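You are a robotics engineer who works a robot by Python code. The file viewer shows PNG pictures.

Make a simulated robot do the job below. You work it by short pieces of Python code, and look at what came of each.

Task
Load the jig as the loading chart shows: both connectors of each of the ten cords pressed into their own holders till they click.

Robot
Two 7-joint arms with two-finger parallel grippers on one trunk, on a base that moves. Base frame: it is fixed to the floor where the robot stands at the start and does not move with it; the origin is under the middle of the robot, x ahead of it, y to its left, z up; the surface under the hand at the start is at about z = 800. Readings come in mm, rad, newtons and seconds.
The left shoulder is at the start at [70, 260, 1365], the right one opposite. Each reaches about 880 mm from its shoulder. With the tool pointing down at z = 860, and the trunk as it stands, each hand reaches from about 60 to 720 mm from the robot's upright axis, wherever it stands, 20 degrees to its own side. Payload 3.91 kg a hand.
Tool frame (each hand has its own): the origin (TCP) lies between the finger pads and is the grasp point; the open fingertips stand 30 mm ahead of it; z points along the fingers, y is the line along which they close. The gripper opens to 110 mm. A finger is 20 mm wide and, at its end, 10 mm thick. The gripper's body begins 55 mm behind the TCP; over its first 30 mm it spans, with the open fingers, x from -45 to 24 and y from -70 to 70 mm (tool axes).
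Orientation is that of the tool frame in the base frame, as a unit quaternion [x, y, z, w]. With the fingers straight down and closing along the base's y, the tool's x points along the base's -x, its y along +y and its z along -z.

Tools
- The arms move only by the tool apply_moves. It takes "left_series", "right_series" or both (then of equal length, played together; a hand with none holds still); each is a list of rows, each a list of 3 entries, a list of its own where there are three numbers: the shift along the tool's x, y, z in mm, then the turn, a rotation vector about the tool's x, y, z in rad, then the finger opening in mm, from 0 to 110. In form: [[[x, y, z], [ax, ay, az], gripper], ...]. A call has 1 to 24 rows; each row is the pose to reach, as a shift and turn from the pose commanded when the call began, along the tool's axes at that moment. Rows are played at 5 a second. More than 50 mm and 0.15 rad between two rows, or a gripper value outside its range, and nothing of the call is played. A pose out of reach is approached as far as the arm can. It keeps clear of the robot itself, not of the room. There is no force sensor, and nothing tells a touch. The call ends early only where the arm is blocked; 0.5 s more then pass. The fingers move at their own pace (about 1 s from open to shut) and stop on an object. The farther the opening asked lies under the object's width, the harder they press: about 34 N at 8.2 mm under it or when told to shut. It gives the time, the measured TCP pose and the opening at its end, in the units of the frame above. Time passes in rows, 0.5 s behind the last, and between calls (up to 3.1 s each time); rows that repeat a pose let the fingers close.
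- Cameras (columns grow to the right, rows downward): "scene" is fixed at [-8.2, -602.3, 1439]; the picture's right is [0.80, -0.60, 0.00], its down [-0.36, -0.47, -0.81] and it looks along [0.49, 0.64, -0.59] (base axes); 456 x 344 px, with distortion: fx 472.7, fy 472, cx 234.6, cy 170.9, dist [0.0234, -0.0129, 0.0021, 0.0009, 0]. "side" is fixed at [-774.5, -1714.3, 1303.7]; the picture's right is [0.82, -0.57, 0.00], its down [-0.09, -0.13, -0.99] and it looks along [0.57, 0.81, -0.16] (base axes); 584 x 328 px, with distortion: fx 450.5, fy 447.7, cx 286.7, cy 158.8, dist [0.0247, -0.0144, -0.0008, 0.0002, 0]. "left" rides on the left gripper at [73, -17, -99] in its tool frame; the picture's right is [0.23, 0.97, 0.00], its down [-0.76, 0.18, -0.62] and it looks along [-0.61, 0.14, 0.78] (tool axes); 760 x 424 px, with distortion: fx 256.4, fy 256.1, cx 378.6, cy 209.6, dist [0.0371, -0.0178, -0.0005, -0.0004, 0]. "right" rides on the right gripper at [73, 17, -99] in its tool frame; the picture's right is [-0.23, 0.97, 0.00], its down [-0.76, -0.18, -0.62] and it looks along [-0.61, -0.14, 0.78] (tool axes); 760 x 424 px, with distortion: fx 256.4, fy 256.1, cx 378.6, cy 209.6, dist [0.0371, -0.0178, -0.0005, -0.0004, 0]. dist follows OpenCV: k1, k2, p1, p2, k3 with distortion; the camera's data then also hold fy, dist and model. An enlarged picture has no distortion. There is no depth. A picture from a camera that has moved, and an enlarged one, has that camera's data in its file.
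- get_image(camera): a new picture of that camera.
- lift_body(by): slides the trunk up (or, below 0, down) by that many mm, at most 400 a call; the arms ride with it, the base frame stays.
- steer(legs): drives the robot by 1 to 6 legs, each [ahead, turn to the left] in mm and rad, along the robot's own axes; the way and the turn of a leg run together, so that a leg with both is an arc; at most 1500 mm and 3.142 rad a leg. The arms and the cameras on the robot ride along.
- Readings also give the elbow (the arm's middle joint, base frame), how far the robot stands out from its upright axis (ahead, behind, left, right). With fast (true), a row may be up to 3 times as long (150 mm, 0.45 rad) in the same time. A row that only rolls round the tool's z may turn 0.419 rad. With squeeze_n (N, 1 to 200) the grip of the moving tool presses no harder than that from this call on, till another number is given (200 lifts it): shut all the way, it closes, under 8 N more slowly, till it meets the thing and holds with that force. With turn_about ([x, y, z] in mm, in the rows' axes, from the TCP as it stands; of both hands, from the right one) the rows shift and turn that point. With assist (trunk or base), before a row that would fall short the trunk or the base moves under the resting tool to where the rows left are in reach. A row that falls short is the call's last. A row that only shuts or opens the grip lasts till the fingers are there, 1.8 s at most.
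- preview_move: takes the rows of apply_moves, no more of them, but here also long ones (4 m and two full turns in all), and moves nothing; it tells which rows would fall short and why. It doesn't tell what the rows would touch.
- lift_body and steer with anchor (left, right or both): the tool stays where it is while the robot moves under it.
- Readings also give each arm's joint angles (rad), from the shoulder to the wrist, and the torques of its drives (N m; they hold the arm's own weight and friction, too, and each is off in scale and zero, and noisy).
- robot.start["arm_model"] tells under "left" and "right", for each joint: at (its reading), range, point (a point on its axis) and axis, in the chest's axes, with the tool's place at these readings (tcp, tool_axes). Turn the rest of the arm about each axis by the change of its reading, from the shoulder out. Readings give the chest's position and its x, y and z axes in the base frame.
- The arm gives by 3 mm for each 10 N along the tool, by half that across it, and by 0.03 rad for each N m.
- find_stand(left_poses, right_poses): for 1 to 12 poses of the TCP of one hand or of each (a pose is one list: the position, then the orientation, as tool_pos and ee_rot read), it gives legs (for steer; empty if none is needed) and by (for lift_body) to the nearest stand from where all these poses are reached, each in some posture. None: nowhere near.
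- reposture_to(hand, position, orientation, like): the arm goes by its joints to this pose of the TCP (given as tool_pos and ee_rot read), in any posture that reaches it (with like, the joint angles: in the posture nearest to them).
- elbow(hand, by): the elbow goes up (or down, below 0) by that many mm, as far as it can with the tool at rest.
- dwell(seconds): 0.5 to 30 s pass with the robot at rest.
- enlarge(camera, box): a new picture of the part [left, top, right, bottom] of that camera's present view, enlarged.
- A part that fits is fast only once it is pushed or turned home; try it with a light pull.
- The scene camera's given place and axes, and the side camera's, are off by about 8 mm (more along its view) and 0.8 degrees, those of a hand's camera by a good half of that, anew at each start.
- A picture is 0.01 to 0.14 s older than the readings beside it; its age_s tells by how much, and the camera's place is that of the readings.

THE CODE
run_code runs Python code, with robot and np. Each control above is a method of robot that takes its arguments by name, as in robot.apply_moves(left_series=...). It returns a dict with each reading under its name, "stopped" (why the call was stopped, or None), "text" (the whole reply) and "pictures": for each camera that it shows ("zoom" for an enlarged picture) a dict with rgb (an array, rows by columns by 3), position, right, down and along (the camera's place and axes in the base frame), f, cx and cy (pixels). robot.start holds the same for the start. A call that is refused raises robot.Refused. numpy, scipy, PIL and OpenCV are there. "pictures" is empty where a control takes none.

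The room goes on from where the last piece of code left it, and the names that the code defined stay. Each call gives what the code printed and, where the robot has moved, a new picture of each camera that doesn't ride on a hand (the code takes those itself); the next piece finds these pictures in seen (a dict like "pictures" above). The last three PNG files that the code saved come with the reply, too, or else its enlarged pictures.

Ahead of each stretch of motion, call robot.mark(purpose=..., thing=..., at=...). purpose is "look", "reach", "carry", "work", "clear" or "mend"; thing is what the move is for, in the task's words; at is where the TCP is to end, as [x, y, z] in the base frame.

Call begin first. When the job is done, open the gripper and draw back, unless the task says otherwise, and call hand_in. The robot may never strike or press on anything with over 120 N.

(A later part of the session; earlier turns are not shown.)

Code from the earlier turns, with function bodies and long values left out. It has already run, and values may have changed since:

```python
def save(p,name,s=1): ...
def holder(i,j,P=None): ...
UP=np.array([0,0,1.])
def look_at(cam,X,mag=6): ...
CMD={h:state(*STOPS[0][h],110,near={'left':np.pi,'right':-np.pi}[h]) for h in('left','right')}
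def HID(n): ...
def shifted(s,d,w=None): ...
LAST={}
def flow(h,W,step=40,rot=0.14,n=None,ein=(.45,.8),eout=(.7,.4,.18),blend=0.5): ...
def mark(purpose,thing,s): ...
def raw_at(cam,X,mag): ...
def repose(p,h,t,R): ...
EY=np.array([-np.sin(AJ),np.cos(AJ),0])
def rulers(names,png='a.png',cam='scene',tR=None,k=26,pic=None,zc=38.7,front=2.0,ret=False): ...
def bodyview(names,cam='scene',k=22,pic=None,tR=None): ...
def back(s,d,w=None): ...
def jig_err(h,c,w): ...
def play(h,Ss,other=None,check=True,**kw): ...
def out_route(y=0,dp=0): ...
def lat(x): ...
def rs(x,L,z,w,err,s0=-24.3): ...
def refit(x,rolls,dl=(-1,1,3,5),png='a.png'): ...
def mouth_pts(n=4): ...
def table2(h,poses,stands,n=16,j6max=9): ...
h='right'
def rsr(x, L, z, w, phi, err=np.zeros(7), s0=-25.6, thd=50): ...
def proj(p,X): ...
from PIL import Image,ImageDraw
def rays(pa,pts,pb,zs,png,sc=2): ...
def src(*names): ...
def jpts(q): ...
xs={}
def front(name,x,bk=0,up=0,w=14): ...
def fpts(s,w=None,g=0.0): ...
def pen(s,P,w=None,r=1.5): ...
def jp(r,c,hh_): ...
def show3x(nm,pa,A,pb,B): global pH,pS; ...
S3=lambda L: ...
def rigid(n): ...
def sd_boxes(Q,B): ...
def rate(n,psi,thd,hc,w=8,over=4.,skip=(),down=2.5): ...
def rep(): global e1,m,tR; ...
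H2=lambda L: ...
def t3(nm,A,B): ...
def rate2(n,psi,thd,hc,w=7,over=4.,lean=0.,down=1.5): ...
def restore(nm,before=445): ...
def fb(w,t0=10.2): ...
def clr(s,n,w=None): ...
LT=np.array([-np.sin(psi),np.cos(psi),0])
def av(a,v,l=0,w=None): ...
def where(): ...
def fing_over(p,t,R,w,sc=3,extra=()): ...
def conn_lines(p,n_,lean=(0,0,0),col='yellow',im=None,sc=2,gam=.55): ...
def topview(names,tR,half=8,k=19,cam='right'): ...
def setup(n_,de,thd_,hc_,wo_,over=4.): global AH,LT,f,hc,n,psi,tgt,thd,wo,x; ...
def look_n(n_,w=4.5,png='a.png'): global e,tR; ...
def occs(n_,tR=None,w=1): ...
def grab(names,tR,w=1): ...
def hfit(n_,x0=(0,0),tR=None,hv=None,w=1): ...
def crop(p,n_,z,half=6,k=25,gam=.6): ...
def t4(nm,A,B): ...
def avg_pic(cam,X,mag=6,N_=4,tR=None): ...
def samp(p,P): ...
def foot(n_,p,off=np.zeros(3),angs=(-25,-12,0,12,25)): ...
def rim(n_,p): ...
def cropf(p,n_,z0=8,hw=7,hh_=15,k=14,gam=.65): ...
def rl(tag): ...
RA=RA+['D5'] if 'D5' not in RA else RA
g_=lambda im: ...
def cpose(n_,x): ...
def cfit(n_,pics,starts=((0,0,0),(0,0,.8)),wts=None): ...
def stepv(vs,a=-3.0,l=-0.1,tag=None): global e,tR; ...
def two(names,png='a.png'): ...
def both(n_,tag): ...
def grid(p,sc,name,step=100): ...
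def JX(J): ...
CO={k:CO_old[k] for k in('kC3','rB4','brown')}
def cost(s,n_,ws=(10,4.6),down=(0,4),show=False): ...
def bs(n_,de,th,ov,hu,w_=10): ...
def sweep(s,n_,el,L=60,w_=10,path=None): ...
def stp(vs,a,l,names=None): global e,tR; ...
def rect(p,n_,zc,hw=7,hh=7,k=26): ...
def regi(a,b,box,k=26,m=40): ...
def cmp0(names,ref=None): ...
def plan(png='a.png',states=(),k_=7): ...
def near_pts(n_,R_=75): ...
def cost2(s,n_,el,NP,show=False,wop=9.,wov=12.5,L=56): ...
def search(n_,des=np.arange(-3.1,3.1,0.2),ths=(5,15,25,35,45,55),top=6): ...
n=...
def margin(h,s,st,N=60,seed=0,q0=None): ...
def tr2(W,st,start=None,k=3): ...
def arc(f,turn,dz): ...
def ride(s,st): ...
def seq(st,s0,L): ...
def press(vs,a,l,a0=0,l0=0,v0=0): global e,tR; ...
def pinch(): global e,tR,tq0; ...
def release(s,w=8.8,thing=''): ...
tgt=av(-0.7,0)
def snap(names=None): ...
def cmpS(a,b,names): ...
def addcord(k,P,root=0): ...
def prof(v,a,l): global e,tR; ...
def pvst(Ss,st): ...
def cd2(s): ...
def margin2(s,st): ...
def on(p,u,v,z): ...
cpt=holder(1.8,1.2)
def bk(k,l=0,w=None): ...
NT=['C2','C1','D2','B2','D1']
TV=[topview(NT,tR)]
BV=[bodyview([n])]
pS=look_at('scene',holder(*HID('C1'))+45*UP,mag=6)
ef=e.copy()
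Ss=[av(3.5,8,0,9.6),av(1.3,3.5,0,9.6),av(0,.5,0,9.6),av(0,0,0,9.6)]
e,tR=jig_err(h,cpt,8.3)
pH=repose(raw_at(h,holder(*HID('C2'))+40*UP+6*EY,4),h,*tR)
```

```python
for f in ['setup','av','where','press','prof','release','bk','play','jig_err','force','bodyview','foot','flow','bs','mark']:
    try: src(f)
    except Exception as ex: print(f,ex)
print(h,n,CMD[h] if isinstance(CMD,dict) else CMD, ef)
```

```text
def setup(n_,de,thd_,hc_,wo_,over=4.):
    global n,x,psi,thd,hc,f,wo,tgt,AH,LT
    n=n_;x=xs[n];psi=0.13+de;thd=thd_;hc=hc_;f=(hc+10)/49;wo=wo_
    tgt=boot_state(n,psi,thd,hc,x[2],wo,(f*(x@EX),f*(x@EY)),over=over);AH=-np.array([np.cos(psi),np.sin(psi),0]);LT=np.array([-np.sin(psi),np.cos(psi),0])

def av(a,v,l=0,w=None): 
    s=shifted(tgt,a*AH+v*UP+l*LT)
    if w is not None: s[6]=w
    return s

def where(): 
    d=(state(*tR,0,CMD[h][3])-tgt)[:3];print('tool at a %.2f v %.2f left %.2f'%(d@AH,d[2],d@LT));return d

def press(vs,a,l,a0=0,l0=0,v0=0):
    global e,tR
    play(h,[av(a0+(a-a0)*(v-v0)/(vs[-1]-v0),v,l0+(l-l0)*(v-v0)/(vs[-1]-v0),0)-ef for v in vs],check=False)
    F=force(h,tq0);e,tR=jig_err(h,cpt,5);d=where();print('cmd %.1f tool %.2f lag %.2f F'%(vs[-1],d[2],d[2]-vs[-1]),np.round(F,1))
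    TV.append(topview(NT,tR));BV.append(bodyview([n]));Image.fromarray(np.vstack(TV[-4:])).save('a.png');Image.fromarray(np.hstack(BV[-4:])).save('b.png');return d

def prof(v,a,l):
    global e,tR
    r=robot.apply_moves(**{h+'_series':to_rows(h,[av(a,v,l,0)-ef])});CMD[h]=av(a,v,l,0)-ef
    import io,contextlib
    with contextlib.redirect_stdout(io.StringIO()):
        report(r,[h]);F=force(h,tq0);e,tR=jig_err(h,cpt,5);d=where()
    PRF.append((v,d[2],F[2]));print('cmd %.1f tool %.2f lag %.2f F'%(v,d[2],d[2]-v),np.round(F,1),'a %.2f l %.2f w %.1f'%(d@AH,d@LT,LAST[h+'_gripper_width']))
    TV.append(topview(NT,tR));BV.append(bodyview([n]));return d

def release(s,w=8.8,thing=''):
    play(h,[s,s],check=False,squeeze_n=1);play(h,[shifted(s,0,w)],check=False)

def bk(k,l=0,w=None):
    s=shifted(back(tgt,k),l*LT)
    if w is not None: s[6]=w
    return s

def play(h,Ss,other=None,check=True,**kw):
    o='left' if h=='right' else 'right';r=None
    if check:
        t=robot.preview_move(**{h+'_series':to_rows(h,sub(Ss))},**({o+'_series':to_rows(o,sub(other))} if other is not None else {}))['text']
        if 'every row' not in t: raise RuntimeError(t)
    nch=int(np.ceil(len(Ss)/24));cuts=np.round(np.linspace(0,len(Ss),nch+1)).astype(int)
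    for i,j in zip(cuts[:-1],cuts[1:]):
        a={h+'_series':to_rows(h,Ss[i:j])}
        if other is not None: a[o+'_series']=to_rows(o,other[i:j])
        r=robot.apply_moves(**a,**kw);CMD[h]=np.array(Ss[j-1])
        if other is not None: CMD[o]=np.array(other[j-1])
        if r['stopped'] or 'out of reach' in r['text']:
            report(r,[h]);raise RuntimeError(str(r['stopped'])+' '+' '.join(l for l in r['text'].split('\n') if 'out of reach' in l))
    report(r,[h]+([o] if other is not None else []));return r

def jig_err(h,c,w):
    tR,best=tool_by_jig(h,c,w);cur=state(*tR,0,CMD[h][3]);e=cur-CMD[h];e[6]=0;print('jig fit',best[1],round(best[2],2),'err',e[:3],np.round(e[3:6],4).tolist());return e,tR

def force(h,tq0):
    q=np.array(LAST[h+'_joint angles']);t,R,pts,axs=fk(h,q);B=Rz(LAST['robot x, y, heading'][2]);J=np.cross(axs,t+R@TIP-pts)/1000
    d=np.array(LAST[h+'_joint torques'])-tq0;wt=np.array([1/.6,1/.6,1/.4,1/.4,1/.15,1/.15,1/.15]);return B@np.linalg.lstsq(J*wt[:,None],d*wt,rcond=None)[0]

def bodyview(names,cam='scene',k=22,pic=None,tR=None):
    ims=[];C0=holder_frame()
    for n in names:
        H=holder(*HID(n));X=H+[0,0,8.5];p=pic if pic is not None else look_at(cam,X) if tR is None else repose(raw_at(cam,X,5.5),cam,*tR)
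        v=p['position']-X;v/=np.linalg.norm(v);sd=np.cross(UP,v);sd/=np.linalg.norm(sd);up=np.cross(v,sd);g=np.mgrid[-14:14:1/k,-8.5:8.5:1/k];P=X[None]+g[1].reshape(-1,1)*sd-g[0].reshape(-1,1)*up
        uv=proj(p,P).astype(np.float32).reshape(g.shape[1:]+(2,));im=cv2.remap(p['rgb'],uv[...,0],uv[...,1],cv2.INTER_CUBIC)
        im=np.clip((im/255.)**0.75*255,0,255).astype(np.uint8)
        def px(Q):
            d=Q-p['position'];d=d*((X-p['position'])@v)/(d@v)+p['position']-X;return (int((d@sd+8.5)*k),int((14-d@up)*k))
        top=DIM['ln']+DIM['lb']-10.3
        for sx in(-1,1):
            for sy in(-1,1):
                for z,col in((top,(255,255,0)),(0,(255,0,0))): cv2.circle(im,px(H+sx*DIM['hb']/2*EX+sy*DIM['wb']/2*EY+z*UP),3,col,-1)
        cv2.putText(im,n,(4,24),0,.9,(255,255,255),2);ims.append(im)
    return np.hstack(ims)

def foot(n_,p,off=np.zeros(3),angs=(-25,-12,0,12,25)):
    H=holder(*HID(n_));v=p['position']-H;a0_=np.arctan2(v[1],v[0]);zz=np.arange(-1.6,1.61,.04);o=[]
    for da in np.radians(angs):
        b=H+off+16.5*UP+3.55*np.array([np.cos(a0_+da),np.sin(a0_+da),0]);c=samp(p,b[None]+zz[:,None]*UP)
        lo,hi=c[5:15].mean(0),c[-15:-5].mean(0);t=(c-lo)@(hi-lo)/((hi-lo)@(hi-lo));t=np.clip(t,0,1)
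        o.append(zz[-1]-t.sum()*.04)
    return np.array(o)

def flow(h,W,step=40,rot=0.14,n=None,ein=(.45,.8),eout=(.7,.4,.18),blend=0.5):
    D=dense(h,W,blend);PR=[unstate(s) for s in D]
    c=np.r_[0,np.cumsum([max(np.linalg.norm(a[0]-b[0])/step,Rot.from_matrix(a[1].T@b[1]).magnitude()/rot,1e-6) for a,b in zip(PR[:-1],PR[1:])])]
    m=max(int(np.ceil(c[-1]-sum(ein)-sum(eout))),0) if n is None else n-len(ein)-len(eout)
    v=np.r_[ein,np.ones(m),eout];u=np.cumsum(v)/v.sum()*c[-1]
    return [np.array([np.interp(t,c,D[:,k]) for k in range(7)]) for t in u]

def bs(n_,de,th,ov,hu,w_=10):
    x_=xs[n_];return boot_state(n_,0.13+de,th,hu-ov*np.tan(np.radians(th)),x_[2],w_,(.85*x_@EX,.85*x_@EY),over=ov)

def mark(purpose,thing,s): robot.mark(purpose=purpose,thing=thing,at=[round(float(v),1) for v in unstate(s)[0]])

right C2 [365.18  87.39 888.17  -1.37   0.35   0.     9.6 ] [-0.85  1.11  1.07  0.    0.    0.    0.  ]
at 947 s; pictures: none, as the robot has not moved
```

```python
TV=[];BV=[];PRF=[]
BV.append(bodyview([n]));TV.append(topview(NT,tR))
mark('work','C2 connector of the yellow cord',av(0,-3,0))
ef=ef+np.r_[0.5*LT,0,0,0,0]*0
print(where(), e[:3], ef[:3])
play(h,[av(0,0,0,0)-e],check=False,squeeze_n=200)
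ef=e.copy()
e,tR=jig_err(h,cpt,5);d=where();tq0=np.array(LAST[h+'_joint torques'])
TV.append(topview(NT,tR));BV.append(bodyview([n]))
d=press([-3,-6,-9],0,0)
```

```text
tool at a -0.03 v -0.19 left 0.50
[ 0.5   0.07 -0.19] [-0.36  1.18  0.88] [-0.85  1.11  1.07]
t=948.3 right tip [364.04  86.37 888.92] err [-0.65 -0.94  0.56] [-0.0021, -0.0059, -0.0023] w 3.6 q [ 0.98  1.24 -1.94  1.92 -1.08 -0.57  1.36] chest 1426.2
jig fit [30] 0.26 err [-0.12  0.6   0.54] [-0.003, -0.0054, -0.002]
tool at a -0.62 v -0.34 left 0.12
t=949.2 right tip [363.94  87.72 887.56] err [-0.74  0.41  8.2 ] [-0.0001, 0.0071, 0.001] w 3.6 q [ 0.97  1.23 -1.94  1.91 -1.09 -0.57  1.36] chest 1426.5
jig fit [29] 0.2 err [-0.81  0.99  8.75] [-0.0014, 0.0073, 0.0011]
tool at a -0.09 v -1.13 left -0.48
cmd -9.0 tool -1.13 lag 7.87 F [ -0.4   1.1 -23.1]
at 949 s; pictures: scene, side, a.png, b.png
```

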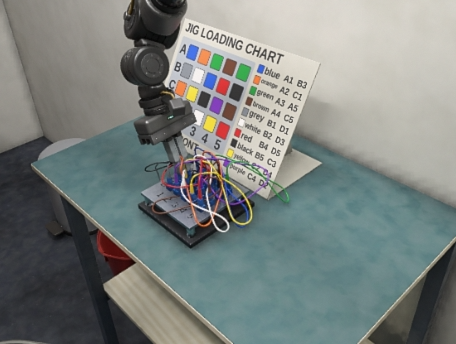

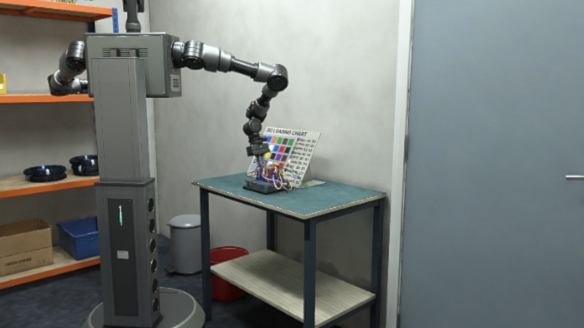

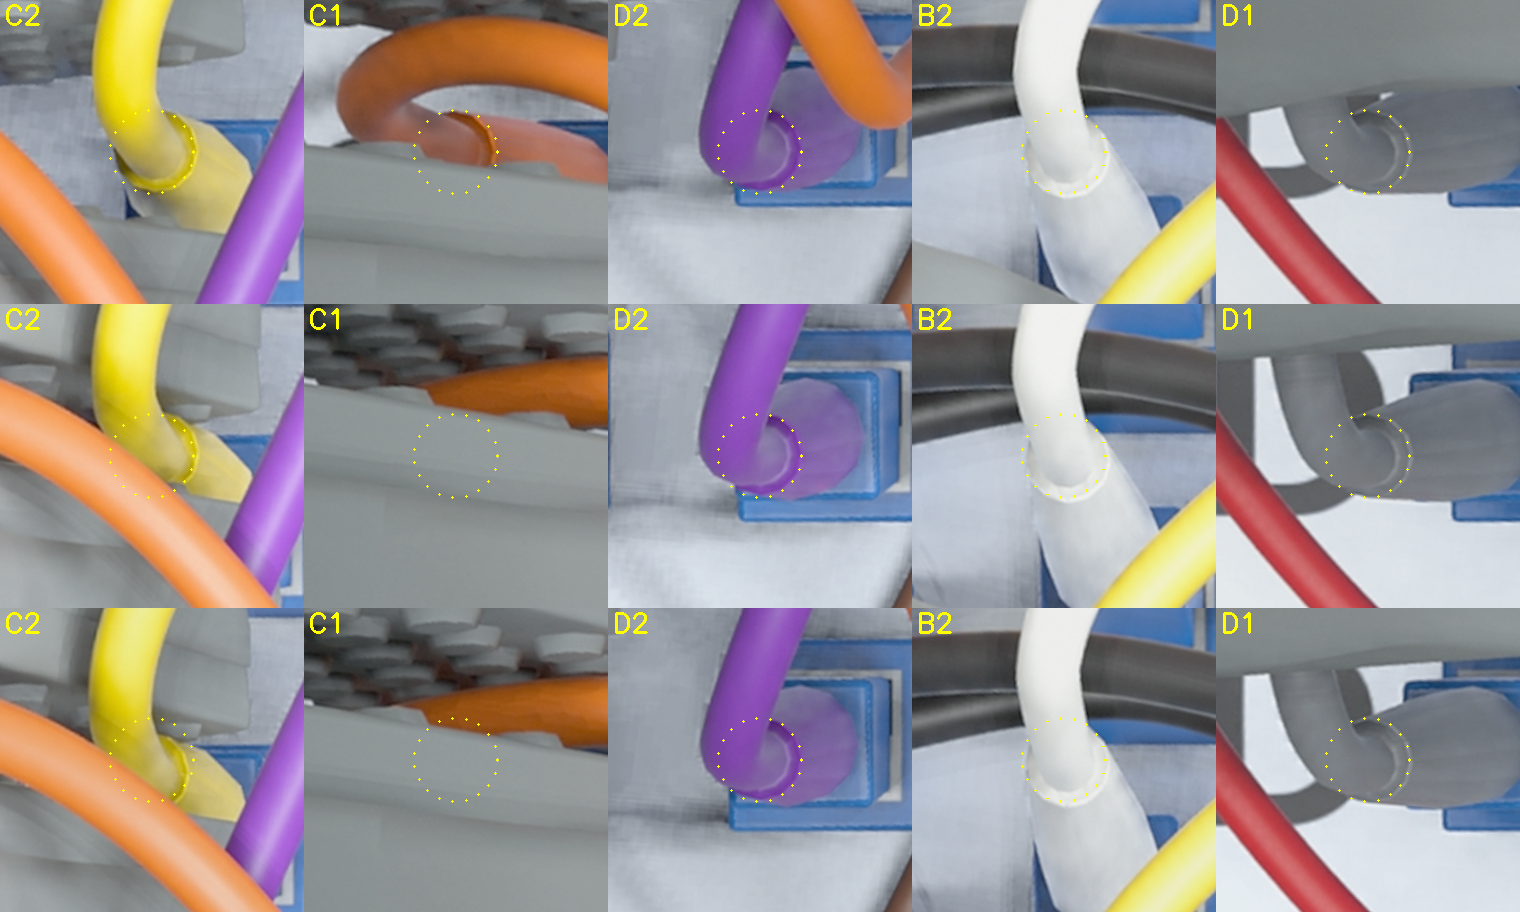

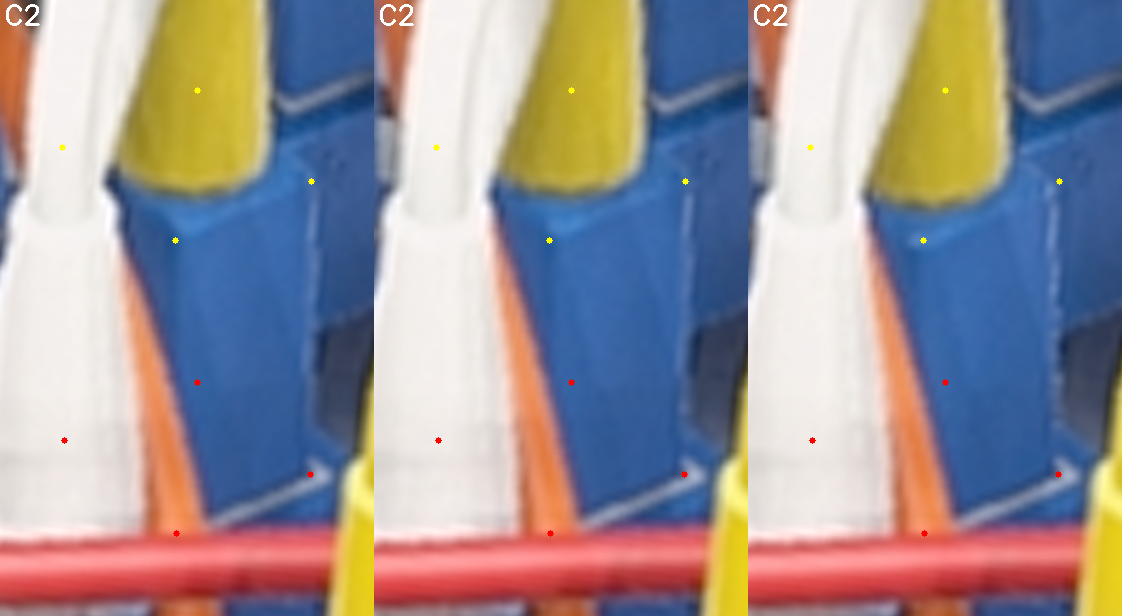

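```python
d=press([-10.5,-12],0,0.4,v0=-9)
print(rulers(['C2'],ret=True) is None)
```

```text
t=949.8 right tip [363.9   88.87 886.96] err [-1.17  1.48 10.6 ] [-0.0006, 0.0056, -0.0011] w 4.0 q [ 0.97  1.23 -1.94  1.9  -1.08 -0.57  1.36] chest 1427.9
jig fit [28] 0.2 err [-0.86  1.    9.82] [-0.0011, 0.0063, -0.0009]
tool at a -0.07 v -3.06 left -0.13
cmd -12.0 tool -3.06 lag 8.94 F [  0.5  -0.  -27.3]
False
at 950 s; pictures: scene, side, a.png, b.png
```

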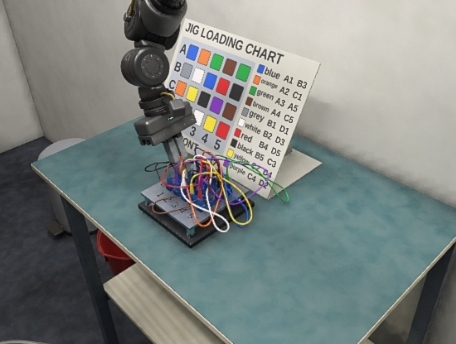

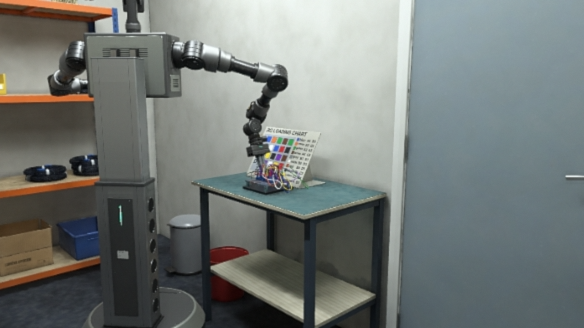

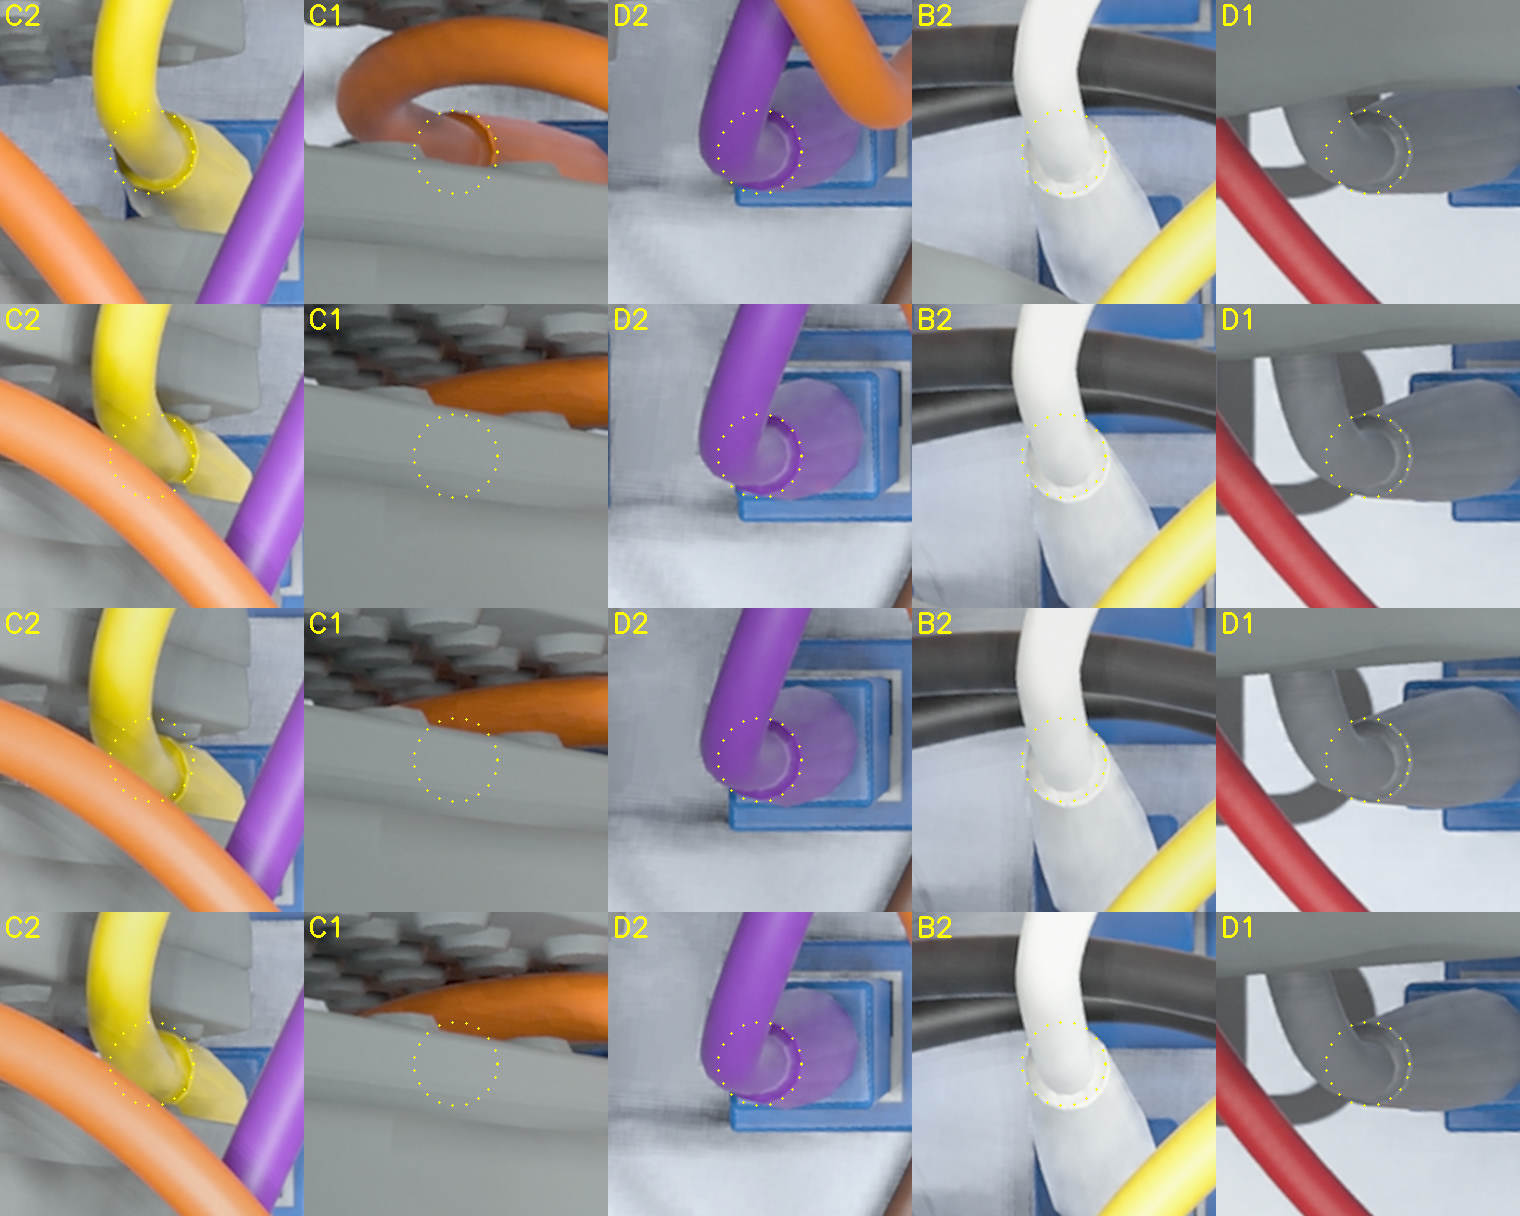

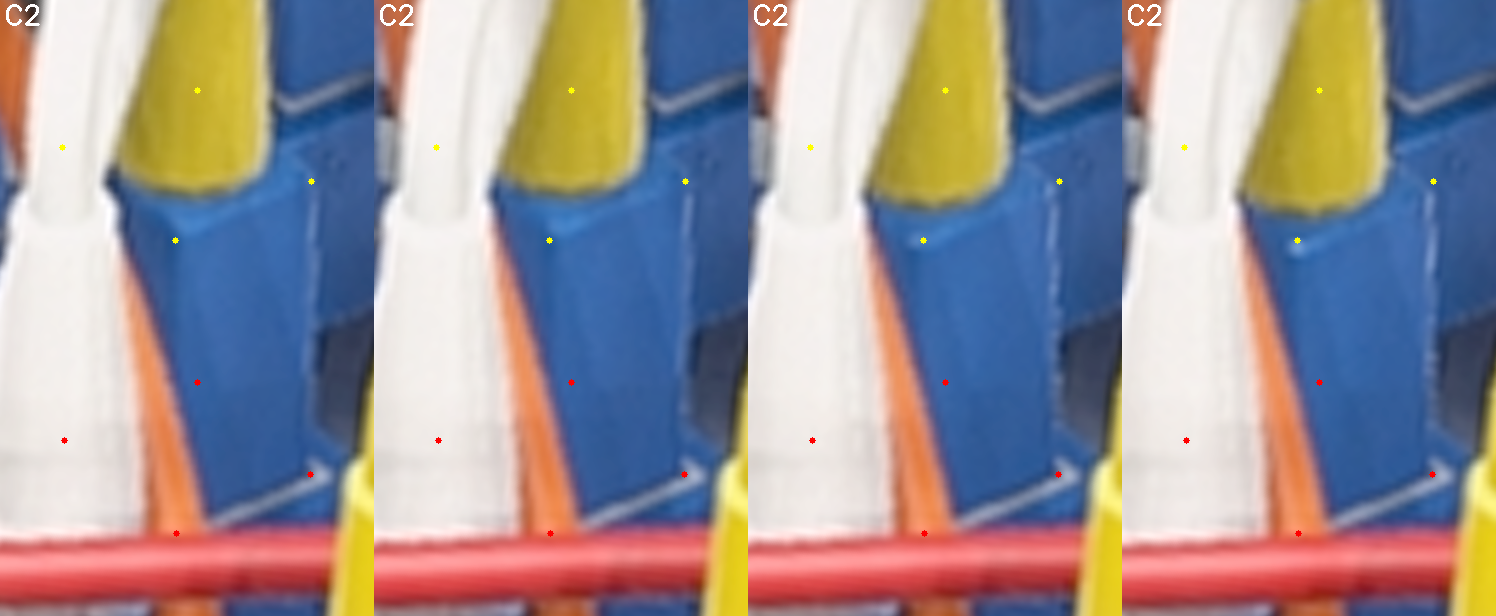

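```python
d=press([-8,-5,-3.4],0.2,0.1,a0=0,l0=0.4,v0=-12)
s=CMD[h].copy();mark('clear','C2 connector of the yellow cord',s)
release(s,9.6)
e,tR=jig_err(h,cpt,8.3);d=where()
TV.append(topview(NT,tR));BV.append(bodyview([n]));Image.fromarray(np.vstack(TV[-3:])).save('a.png');Image.fromarray(np.hstack(BV[-4:])).save('b.png')
```

```text
t=950.8 right tip [364.09  88.1  885.88] err [-0.65  0.57  0.92] [-0.0011, -0.0047, -0.0026] w 4.2 q [ 0.97  1.24 -1.94  1.91 -1.08 -0.57  1.35] chest 1425.7
jig fit [31] 0.2 err [-0.45  0.56  1.25] [-0.0012, -0.004, -0.0025]
tool at a -0.39 v -3.03 left -0.11
cmd -3.4 tool -3.03 lag 0.37 F [ 0.  -0.2 -2.7]
t=951.8 right tip [364.83  88.39 886.82] err [0.09 0.86 1.86] [0.0022, -0.0012, -0.001] w 4.9 q [ 0.97  1.24 -1.94  1.92 -1.08 -0.58  1.35] chest 1426.0
t=952.9 right tip [364.67  87.46 884.94] err [-0.07 -0.07 -0.02] [-0.0035, -0.0001, -0.0042] w 12.3 q [ 0.97  1.23 -1.94  1.91 -1.08 -0.57  1.36] chest 1426.0
jig fit [26] 0.33 err [-0.44  0.21  0.26] [-0.0075, 0.0008, -0.0039]
tool at a -0.73 v -4.02 left -0.18
at 953 s; pictures: scene, side, a.png, b.png
```

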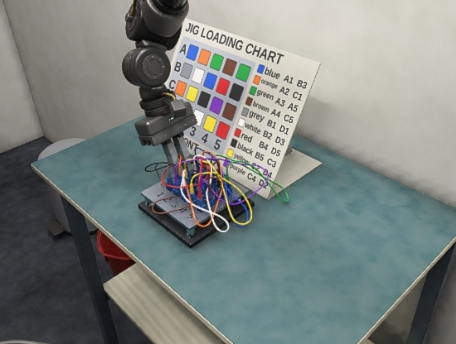

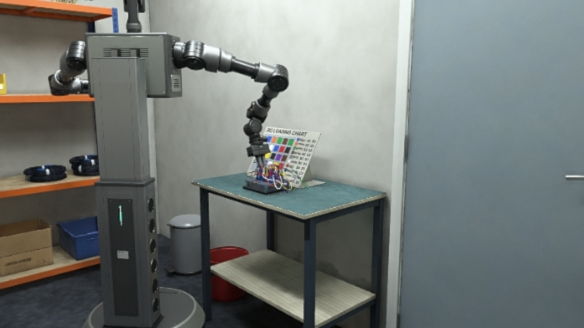

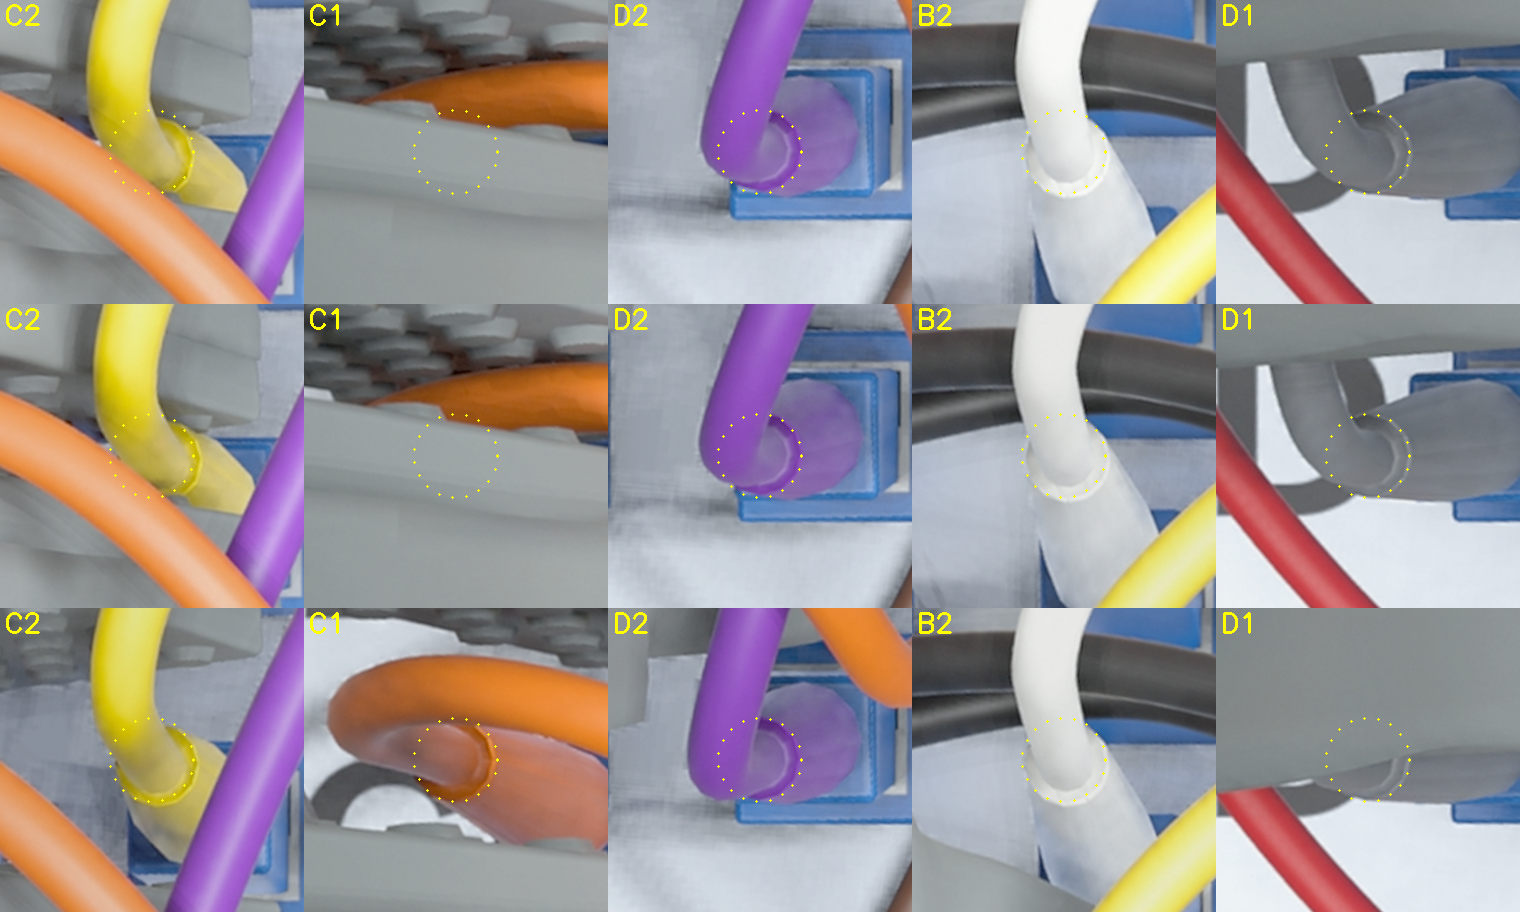

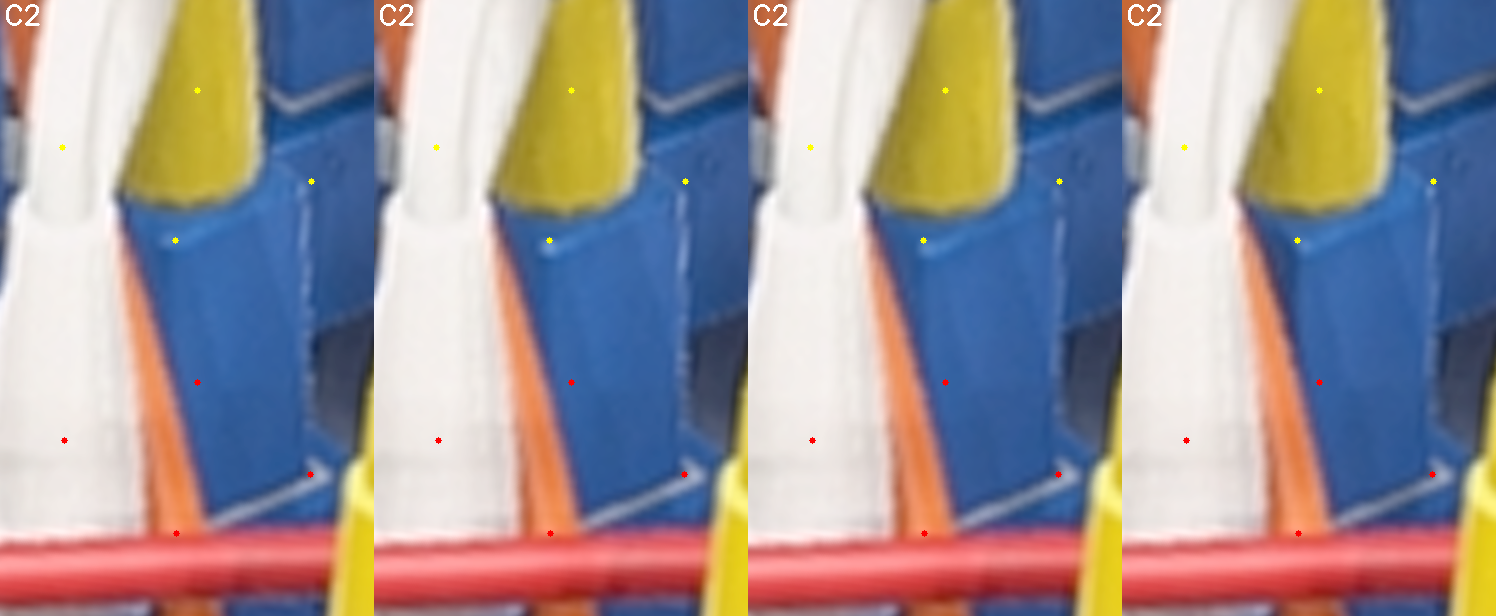

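```python
W=[bk(6,0,9.6)-ef,bk(17,0,9.6)-ef,bk(23,-2.4,12.5)-ef,bk(48,-2.6,12.5)-ef]
W[0][:3]+=-2.5*UP
Ss=flow(h,W,step=12)
mark('clear','C2 connector of the yellow cord',W[-1])
play(h,Ss,squeeze_n=200)
e,tR=jig_err(h,cpt,12)
p=robot.get_image(camera='right')['pictures']['right']
z=look_at('right',holder(2,0.6)+[0,0,35],2.2) if 0 else None
save(p['rgb'],'a.png') if 0 else None
src('look_at');src('save');src('show3r');src('near_pts');src('cost2');src('clr');src('plan');src('addcord')
```

```text
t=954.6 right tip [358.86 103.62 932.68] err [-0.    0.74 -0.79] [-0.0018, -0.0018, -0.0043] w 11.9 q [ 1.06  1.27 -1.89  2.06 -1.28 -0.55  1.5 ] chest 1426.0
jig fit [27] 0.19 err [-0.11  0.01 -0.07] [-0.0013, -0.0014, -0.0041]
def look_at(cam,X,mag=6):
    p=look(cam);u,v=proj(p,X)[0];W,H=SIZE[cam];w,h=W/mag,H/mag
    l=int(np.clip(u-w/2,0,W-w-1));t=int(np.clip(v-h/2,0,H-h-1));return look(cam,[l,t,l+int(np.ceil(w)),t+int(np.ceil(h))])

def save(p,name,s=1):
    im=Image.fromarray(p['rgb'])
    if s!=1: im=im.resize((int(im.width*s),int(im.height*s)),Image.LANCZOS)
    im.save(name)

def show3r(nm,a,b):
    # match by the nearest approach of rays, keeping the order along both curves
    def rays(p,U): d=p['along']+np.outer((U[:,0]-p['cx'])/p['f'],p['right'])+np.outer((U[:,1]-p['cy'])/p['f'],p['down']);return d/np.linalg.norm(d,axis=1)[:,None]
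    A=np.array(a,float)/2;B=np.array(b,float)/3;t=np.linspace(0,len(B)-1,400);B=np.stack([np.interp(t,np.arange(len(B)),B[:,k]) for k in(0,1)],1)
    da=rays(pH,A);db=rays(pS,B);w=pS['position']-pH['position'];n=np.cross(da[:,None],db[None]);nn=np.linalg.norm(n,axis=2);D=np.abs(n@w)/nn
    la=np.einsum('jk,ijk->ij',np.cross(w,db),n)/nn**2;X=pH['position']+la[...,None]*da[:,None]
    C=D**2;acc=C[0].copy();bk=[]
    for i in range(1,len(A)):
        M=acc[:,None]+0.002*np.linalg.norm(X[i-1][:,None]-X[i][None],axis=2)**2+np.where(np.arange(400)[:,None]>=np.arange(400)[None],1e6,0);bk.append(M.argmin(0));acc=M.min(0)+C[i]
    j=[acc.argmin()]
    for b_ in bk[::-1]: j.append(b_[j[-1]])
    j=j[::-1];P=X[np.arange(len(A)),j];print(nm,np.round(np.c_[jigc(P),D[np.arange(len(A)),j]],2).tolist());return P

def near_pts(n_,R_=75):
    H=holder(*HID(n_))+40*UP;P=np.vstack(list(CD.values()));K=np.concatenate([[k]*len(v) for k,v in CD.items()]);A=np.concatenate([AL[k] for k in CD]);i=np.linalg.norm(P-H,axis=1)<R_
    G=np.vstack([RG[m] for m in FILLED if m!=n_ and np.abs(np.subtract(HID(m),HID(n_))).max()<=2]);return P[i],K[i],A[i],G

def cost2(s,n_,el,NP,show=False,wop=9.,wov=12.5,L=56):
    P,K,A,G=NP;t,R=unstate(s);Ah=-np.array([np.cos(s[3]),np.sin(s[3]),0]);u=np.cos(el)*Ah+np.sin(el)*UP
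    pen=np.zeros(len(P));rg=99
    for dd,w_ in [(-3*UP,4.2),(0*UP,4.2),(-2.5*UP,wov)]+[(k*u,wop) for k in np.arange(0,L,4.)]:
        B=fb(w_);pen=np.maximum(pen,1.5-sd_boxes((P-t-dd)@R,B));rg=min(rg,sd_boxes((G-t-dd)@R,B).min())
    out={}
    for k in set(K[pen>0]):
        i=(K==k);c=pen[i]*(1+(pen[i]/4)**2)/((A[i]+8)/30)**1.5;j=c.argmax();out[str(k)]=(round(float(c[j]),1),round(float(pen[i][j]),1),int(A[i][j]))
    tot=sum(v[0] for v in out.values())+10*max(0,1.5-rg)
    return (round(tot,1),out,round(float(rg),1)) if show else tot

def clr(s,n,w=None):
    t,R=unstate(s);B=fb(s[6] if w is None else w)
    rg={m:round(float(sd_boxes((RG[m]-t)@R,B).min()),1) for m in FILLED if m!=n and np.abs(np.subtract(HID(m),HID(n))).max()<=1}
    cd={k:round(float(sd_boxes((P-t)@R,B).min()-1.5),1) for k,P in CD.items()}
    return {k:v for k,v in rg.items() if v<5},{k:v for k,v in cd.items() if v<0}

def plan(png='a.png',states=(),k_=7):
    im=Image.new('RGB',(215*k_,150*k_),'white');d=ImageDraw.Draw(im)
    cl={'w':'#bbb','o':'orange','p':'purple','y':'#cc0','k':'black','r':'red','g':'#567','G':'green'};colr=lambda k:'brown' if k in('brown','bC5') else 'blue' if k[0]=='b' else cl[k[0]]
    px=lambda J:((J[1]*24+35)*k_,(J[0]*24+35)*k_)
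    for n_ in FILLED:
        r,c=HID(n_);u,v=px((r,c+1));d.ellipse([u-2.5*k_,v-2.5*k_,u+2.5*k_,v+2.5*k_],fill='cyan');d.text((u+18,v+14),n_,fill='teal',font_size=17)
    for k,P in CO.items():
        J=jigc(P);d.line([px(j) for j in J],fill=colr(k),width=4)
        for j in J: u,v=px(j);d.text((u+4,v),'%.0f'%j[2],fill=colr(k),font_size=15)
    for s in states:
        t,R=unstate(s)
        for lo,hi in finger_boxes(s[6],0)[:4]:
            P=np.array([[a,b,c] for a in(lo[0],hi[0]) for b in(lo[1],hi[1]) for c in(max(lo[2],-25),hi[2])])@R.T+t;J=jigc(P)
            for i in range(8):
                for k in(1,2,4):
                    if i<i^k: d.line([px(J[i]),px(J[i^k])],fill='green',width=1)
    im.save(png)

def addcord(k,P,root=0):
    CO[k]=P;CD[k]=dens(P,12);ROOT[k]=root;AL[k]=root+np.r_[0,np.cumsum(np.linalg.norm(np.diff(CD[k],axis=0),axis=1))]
at 955 s; pictures: scene, side, 10375_zoom.png
```

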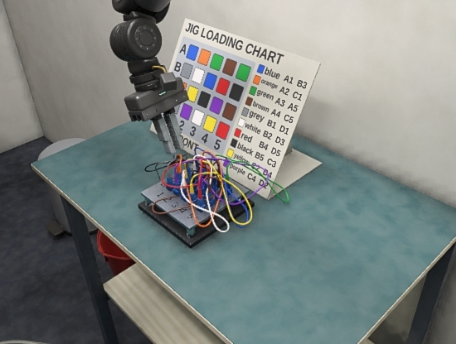

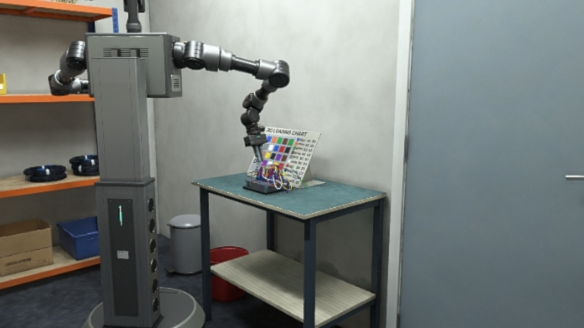

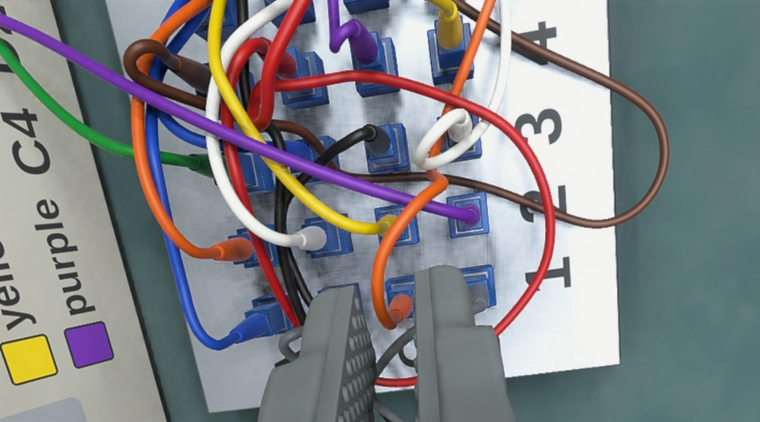

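```python
rulers(RA)
pH=repose(raw_at('right',holder(2,0)+[0,0,30],3),'right',*tR);save(pH,'a.png',2)
pS=look_at('scene',holder(1.5,0.5)+[0,0,35],5);save(pS,'b.png',3)
Image.fromarray(np.vstack([bodyview(['C1','C2','D1','B1']),bodyview(['A3','A4','D2','B2'])])).save('c.png')
print(list(CO.keys()))
```

```text
['kC3', 'rB4', 'brown', 'rD5', 'yD4', 'yC2', 'bC5', 'wB2', 'oA2', 'bB3', 'bA1', 'pD2', 'pC4', 'kB5', 'orange', 'white', 'gD1', 'gB1', 'GA5', 'GA3', 'pD2b']
at 955 s; pictures: a.png, b.png, c.png
```

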